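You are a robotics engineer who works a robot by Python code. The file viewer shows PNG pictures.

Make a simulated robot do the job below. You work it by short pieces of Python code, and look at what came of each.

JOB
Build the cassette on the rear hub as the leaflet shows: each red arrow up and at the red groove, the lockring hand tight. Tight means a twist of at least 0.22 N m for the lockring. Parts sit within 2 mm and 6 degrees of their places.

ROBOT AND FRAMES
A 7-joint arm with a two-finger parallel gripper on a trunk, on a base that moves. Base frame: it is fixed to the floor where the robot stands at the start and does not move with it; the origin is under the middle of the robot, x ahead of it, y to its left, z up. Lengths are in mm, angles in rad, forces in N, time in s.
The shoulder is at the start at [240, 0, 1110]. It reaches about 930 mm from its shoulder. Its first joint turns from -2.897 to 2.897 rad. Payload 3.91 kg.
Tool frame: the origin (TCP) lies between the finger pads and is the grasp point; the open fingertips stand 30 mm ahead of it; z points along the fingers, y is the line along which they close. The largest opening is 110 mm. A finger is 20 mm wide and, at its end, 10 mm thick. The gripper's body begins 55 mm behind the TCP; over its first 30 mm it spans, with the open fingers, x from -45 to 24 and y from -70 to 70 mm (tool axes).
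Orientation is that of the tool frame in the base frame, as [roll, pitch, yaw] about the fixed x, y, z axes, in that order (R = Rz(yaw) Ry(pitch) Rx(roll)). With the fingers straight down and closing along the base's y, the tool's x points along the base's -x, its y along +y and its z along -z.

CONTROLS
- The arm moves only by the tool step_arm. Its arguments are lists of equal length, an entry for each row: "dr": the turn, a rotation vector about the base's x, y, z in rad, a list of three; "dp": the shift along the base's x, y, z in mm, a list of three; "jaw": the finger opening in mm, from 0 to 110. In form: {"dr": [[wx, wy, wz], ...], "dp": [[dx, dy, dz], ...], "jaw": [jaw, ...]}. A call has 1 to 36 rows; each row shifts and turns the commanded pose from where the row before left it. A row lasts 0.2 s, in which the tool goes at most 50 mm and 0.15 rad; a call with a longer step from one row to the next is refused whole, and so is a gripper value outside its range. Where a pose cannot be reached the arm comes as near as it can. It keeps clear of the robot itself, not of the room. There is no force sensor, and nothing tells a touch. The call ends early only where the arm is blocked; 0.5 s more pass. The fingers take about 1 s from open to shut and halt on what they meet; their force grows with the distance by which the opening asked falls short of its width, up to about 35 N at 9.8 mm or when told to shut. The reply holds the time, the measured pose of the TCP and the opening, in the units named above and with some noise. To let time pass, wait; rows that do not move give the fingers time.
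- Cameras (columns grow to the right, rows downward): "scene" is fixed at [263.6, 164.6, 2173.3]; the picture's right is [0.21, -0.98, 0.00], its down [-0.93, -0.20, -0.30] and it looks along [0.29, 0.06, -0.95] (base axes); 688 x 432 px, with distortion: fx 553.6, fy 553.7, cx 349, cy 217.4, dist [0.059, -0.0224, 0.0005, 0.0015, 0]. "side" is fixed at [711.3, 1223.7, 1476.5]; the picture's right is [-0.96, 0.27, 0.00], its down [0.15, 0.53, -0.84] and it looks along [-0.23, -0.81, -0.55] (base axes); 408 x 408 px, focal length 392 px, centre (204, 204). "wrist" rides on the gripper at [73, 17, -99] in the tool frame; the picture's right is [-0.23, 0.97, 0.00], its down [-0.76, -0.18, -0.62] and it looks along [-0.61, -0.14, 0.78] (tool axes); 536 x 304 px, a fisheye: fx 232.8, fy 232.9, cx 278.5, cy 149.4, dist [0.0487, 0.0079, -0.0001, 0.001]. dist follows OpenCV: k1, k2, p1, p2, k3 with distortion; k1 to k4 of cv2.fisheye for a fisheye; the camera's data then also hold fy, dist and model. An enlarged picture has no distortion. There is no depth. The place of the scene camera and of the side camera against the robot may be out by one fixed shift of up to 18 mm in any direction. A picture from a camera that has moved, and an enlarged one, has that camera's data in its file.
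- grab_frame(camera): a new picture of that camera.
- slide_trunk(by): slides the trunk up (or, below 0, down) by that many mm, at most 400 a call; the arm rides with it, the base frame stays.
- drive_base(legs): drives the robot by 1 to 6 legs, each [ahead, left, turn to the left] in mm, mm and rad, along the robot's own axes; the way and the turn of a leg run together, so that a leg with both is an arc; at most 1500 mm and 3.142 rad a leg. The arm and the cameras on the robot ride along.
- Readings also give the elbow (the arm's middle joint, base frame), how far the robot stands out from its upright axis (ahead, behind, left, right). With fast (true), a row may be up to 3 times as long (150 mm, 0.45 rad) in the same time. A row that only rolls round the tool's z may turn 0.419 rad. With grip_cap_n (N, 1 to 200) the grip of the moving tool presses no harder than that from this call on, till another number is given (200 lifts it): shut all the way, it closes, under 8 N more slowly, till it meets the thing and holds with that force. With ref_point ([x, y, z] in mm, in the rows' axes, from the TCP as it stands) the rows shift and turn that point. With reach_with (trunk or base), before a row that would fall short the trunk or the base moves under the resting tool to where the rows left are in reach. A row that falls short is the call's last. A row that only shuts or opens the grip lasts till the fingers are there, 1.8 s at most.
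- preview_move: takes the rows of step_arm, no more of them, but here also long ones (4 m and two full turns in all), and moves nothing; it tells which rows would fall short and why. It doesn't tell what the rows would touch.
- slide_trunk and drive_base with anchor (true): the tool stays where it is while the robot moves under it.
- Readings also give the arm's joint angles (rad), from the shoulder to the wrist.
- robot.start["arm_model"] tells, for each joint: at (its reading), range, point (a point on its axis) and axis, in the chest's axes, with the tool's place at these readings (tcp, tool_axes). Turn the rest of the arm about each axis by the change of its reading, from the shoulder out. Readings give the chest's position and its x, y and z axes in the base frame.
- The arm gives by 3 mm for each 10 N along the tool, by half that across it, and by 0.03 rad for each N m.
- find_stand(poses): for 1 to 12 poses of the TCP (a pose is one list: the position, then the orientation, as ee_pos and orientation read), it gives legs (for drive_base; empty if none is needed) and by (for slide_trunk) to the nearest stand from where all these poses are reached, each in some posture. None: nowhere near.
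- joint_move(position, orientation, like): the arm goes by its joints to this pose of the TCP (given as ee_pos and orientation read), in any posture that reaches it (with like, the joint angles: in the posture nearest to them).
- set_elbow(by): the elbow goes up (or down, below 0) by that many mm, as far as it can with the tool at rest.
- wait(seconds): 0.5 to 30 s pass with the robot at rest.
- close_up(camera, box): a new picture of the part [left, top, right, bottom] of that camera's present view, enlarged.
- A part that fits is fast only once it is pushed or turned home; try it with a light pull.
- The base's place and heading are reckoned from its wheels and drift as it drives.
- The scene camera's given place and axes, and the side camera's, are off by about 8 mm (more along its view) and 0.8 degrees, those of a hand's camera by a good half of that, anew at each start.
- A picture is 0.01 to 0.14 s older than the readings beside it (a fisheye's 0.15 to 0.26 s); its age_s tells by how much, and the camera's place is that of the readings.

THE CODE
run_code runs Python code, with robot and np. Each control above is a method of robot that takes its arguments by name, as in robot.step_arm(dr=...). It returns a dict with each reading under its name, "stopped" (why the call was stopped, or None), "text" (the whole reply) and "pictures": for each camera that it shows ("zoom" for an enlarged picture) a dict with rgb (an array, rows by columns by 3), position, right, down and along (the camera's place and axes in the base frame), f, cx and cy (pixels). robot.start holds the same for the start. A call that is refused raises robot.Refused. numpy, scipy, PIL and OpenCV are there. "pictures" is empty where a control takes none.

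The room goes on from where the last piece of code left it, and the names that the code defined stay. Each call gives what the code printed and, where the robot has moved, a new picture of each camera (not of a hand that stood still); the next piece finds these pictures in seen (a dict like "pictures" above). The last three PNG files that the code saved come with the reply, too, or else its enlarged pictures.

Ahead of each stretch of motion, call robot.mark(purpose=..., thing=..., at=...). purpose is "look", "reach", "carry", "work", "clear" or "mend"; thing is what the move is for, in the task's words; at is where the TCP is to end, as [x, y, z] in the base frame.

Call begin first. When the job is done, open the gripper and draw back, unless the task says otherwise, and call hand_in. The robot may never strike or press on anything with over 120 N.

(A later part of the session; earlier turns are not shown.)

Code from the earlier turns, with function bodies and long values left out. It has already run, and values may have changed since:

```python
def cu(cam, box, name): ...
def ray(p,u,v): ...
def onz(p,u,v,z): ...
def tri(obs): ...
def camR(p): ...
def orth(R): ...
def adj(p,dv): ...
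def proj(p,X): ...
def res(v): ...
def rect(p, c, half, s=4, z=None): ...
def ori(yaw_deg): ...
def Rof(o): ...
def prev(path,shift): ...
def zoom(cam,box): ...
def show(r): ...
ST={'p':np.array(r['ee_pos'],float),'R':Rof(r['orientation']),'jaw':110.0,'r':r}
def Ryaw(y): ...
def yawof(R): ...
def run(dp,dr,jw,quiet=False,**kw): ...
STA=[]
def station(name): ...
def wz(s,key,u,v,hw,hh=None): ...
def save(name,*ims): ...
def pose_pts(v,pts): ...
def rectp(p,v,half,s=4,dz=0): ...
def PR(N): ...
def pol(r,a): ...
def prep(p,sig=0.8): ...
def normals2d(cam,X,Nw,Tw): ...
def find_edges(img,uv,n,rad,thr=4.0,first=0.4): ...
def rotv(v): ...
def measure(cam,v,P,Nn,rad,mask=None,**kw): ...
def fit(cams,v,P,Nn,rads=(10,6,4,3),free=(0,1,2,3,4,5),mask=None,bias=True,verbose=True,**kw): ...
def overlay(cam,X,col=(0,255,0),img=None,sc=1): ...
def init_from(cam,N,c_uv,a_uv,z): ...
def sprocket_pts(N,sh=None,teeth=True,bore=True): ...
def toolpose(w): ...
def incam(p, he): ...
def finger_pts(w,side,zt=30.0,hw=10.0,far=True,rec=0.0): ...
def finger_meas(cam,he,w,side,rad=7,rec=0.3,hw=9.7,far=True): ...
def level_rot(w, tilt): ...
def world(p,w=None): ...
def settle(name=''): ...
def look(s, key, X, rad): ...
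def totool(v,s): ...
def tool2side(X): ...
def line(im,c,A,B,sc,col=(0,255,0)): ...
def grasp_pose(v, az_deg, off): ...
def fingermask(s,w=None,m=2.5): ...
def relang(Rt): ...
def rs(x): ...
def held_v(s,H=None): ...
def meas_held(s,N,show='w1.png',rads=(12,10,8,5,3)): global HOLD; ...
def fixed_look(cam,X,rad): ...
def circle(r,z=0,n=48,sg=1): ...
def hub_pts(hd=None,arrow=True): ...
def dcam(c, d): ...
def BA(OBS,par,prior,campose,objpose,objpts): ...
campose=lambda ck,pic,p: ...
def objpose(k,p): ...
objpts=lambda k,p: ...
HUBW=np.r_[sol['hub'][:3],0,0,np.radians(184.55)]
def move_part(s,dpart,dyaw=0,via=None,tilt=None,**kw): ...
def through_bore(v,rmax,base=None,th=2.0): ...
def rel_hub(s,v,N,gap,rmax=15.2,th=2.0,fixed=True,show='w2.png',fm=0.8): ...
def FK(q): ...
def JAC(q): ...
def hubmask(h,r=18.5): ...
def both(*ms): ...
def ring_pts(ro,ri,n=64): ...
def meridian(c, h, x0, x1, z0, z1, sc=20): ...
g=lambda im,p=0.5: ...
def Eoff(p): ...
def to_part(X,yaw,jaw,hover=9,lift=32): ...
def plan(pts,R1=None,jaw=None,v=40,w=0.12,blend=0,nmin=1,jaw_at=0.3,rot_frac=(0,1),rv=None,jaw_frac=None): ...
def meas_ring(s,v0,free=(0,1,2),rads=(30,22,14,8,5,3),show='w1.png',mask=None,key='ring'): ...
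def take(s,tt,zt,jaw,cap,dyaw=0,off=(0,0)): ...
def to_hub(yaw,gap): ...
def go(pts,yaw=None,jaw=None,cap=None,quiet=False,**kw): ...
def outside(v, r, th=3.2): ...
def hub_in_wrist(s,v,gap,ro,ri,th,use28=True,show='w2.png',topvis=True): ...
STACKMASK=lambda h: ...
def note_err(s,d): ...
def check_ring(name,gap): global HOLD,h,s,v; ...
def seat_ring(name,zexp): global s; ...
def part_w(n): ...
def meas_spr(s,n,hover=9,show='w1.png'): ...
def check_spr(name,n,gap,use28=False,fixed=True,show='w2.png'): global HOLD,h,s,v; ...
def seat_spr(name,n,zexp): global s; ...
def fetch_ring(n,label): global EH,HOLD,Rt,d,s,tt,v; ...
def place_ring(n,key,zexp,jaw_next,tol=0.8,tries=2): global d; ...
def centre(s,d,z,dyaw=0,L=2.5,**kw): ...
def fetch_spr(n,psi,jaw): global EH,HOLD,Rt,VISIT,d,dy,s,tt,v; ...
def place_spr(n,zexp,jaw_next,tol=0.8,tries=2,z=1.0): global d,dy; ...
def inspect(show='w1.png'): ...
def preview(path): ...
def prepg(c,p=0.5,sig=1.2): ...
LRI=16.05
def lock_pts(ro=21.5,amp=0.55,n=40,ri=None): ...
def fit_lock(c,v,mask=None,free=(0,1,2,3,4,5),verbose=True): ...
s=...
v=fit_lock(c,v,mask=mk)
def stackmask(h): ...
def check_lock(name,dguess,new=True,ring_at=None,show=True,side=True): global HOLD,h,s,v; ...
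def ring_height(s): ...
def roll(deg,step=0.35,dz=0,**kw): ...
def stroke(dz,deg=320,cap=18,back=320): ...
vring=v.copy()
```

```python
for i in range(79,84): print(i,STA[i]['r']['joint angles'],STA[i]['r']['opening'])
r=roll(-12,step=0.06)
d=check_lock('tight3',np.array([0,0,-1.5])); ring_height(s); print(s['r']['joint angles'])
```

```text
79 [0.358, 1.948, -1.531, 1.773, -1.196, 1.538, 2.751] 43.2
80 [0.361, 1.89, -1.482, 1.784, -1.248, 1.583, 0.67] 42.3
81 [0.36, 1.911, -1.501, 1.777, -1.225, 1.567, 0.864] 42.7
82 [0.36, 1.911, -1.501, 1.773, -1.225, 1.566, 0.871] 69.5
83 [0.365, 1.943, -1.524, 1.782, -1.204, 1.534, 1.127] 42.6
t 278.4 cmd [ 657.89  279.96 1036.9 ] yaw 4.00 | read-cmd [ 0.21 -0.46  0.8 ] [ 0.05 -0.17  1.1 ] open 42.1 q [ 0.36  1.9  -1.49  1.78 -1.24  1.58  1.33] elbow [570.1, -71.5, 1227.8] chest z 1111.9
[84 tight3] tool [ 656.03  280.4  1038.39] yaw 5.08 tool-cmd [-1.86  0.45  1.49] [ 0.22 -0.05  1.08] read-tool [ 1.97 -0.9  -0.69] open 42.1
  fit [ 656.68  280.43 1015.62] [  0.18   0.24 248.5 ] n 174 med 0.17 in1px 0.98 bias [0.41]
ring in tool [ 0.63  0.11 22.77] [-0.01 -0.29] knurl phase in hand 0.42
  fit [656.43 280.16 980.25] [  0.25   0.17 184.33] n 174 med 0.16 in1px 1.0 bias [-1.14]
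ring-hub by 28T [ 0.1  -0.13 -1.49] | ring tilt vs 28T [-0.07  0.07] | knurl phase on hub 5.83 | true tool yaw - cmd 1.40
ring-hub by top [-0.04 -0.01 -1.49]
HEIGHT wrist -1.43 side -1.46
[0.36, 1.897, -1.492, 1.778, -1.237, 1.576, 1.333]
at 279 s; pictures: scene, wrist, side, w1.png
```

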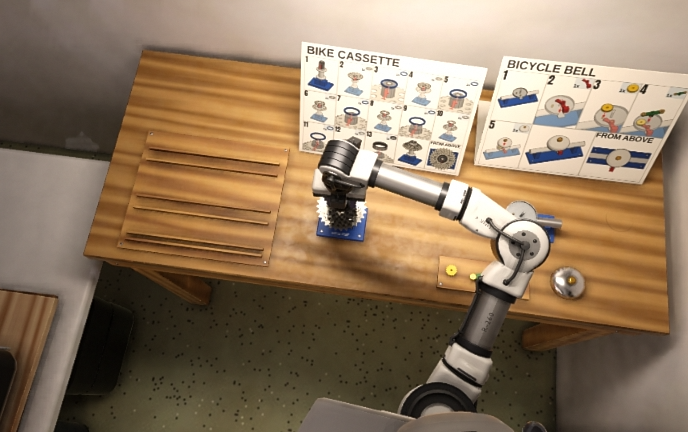

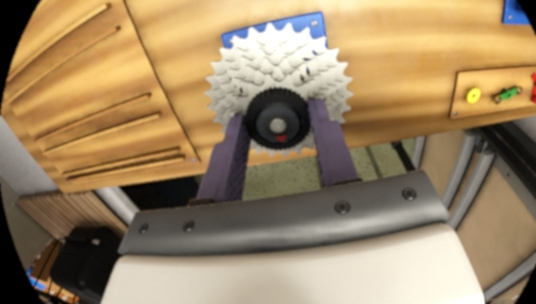

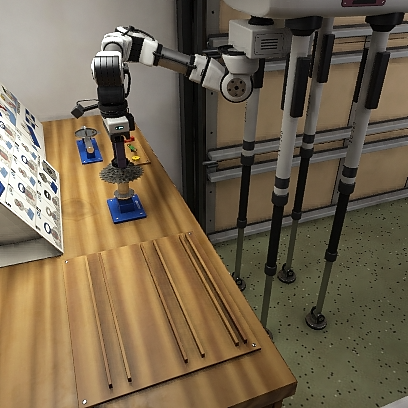

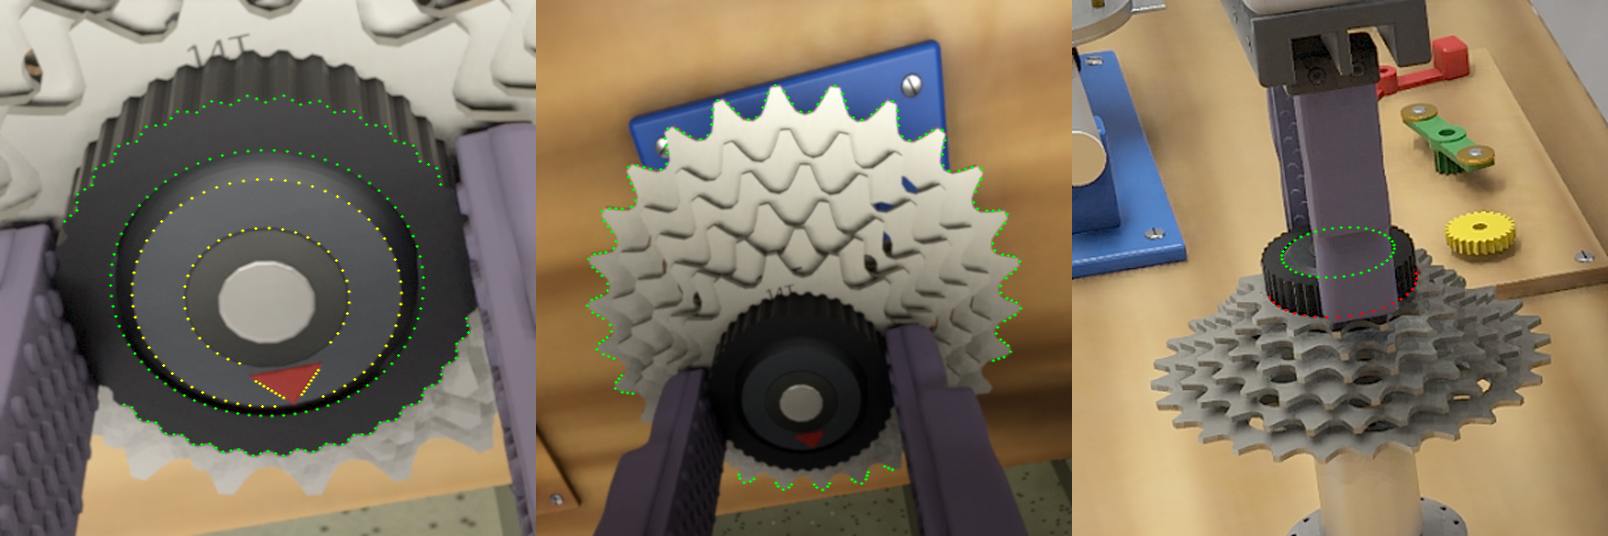

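```python
robot.mark(purpose='clear',thing='lockring',at=[560,200,1160])
vring=v.copy()
r=run([[0,0,0]],[[0,0,0]],[80],grip_cap_n=200)
d=check_lock('released 2',np.array([0,0,-1.5]),ring_at=vring); ring_height(s); print(s['r']['joint angles'])
```

```text
t 279.9 cmd [ 657.89  279.96 1036.9 ] yaw 4.00 | read-cmd [-0.09 -1.16  2.2 ] [-0.03 -0.    0.01] open 79.8 q [ 0.36  1.9  -1.49  1.78 -1.24  1.57  1.35] elbow [569.5, -71.2, 1228.8] chest z 1111.9
[85 released 2] tool [ 657.47  279.21 1038.16] yaw 4.01 tool-cmd [-0.42 -0.75  1.27] [ 0.05 -0.11  0.01] read-tool [ 0.33 -0.21  0.94] open 79.8
  fit [ 657.9   280.26 1015.25] [  0.04  -0.02 248.42] n 215 med 0.18 in1px 0.94 bias [0.49]
ring in tool [ 0.47 -1.   22.92] [-0.  -0.1] knurl phase in hand 1.42
  fit [657.71 279.81 979.98] [  0.09   0.08 184.35] n 178 med 0.17 in1px 0.98 bias [-1.12]
ring-hub by 28T [ 0.04  0.04 -1.58] | ring tilt vs 28T [-0.05 -0.1 ] | knurl phase on hub 5.73 | true tool yaw - cmd 0.31
ring-hub by top [-0.12  0.   -1.58]
HEIGHT wrist -1.39 side -1.37
[0.361, 1.899, -1.494, 1.778, -1.236, 1.574, 1.351]
at 280 s; pictures: scene, wrist, side, w1.png
```

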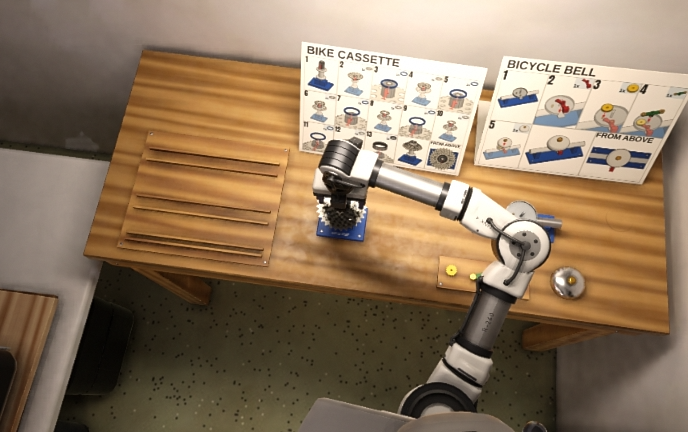

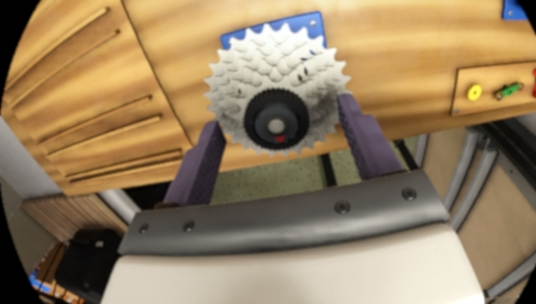

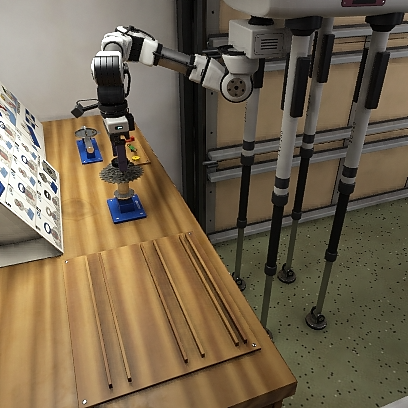

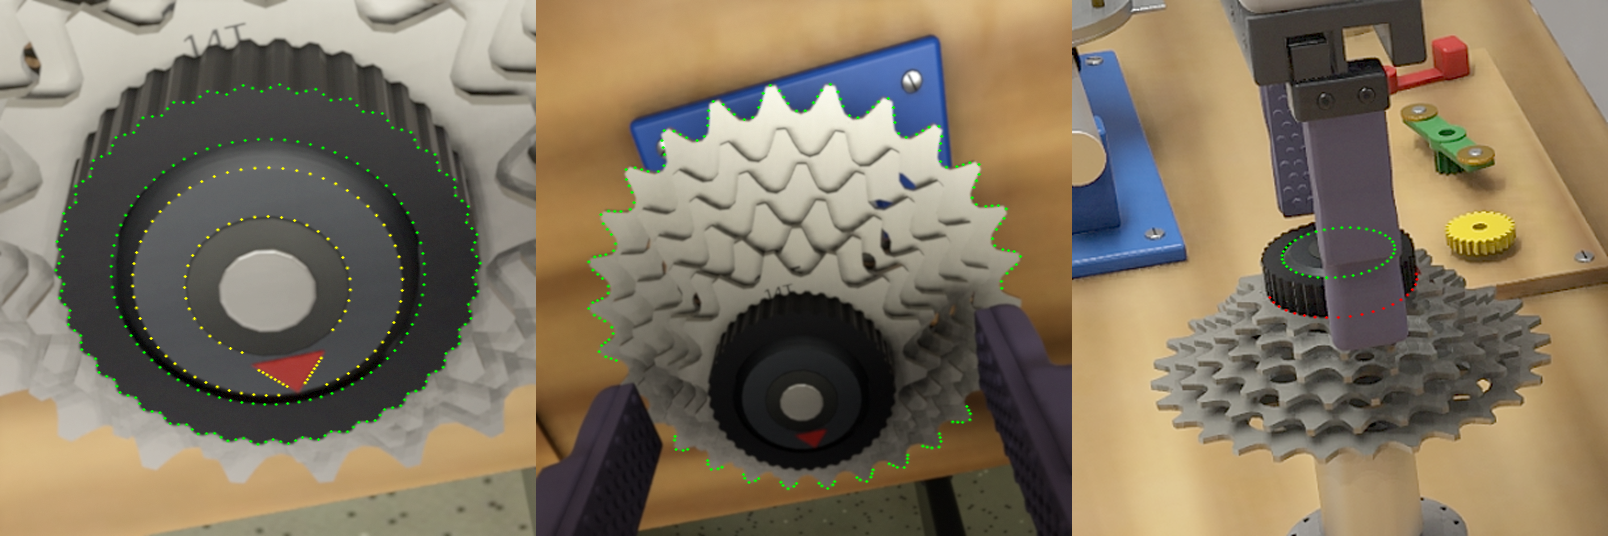

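```python
p0=ST['p'].copy()
r=go([p0+[0,0,75],[600,130,1160]],v=35,blend=35)
cs=inspect('w1.png')
W=fit([prepg(dict(c),0.55,0.8) for c in cs],np.r_[HUBW[:2],HUBW[2]-1.4,0,0,0],*circle(LRI,0,64,-1),rads=(2,2),free=(0,1,2),thr=1.5,first=0.5,bias=False); print('lockring',W[:3]-HUBW[:3])
now=robot.grab_frame(camera='scene')['pictures']['scene']['rgb']
save('w2.png',np.vstack([robot.start['pictures']['scene']['rgb'][30:340],now[30:340]]))
```

```text
t 282.9 cmd [ 600.  130. 1160.] yaw 4.00 | read-cmd [ 0.2 -1.3  2.8] [0.09 0.01 0.01] open 79.8 q [ 0.81  1.97 -1.1   1.98 -1.    1.8   1.25] elbow [483.1, -201.0, 1267.9] chest z 1111.9
28 [ -0.15  -0.4  -36.89] yaw 0.07
24 [  0.12   0.01 -31.92] yaw -0.83
21 [  0.08   0.07 -26.82] yaw -0.73
18 [  0.06   0.13 -21.77] yaw -0.06
16 [ -0.47  -0.05 -16.71] yaw -0.25
14 [  0.38  -0.06 -11.62] yaw -0.22
  fit [ 655.95  281.49 1014.75] [0. 0. 0.] n 129 med 0.18 in1px 0.96 bias [ 0. -0.]
lockring [ 0.01 -0.01 -1.18]
at 283 s; pictures: scene, wrist, side, w1.png, w2.png
```

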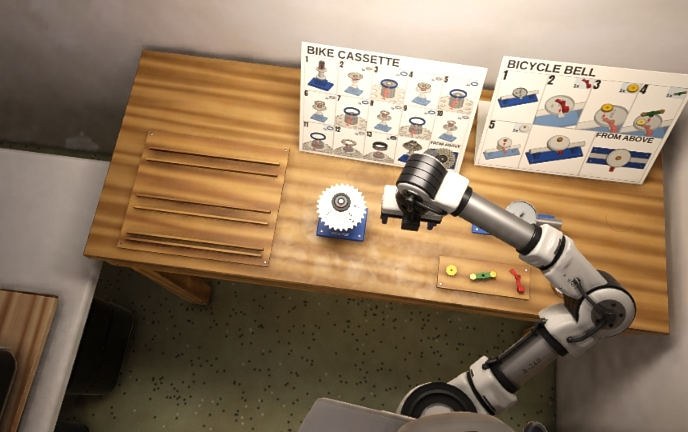

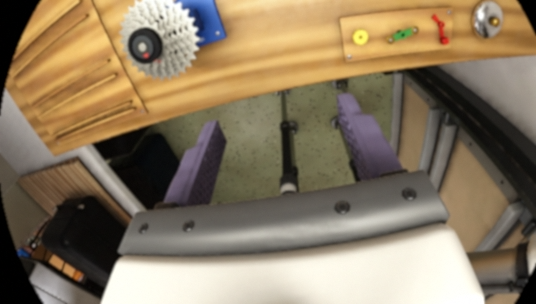

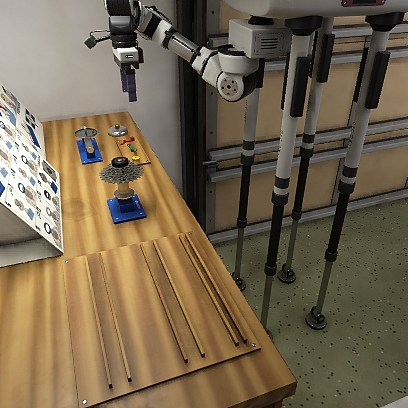

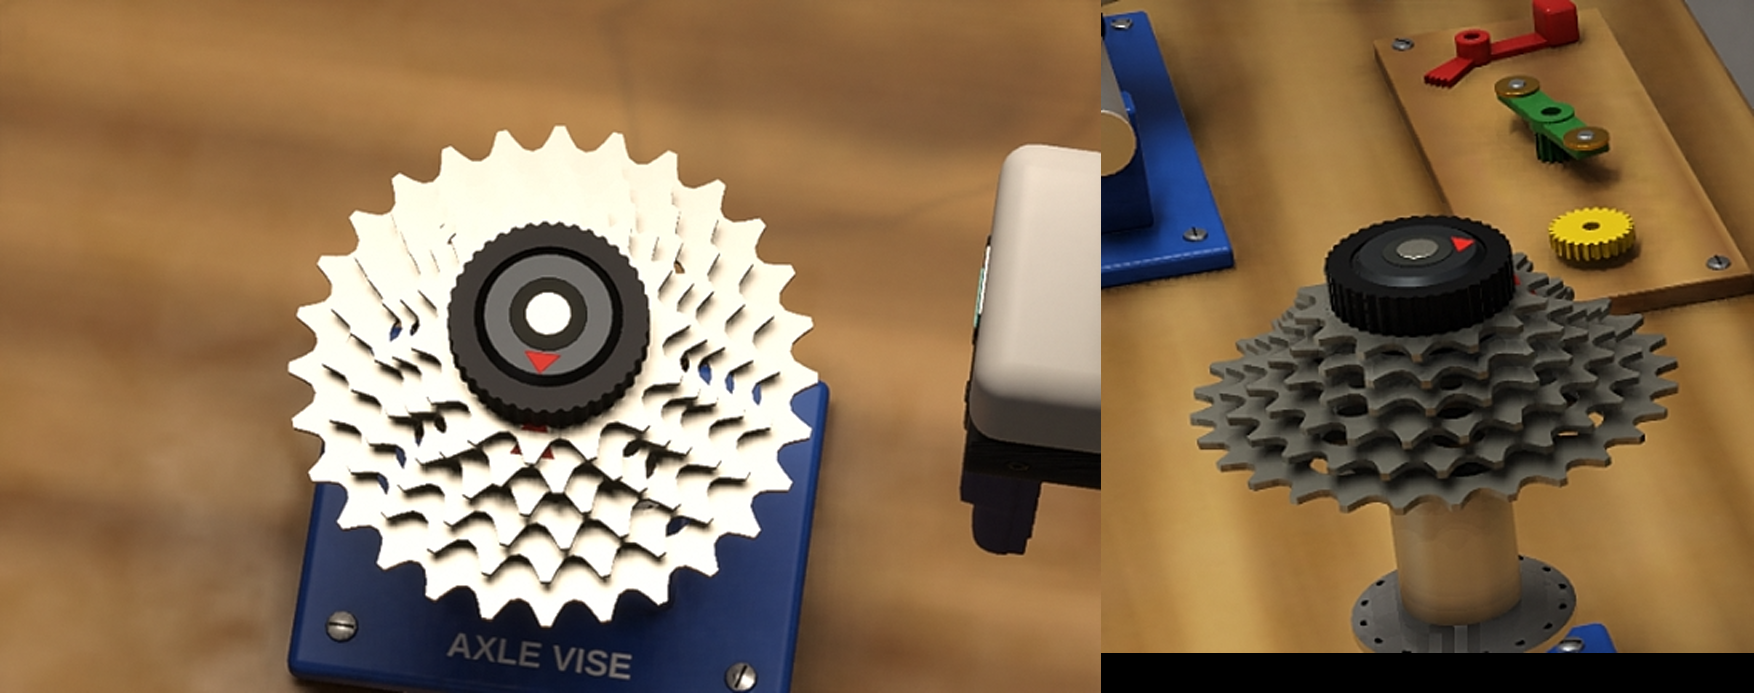

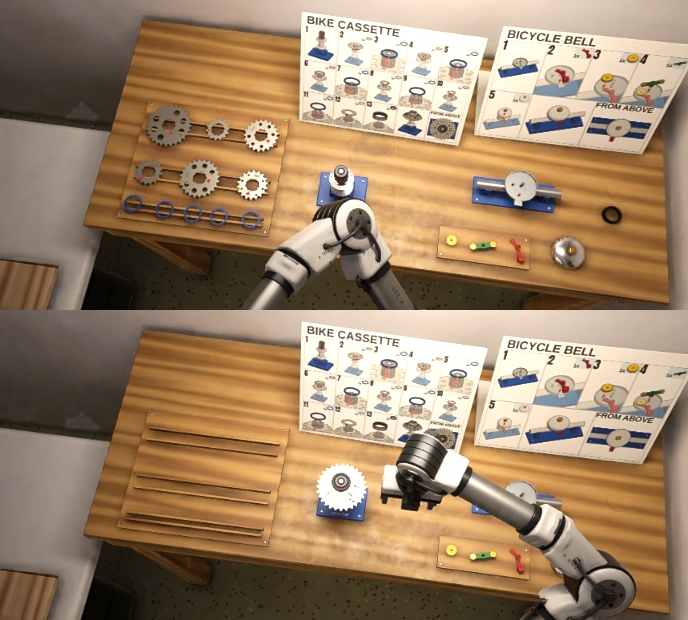

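Request:
hand_in()

```text
Handed in.
```

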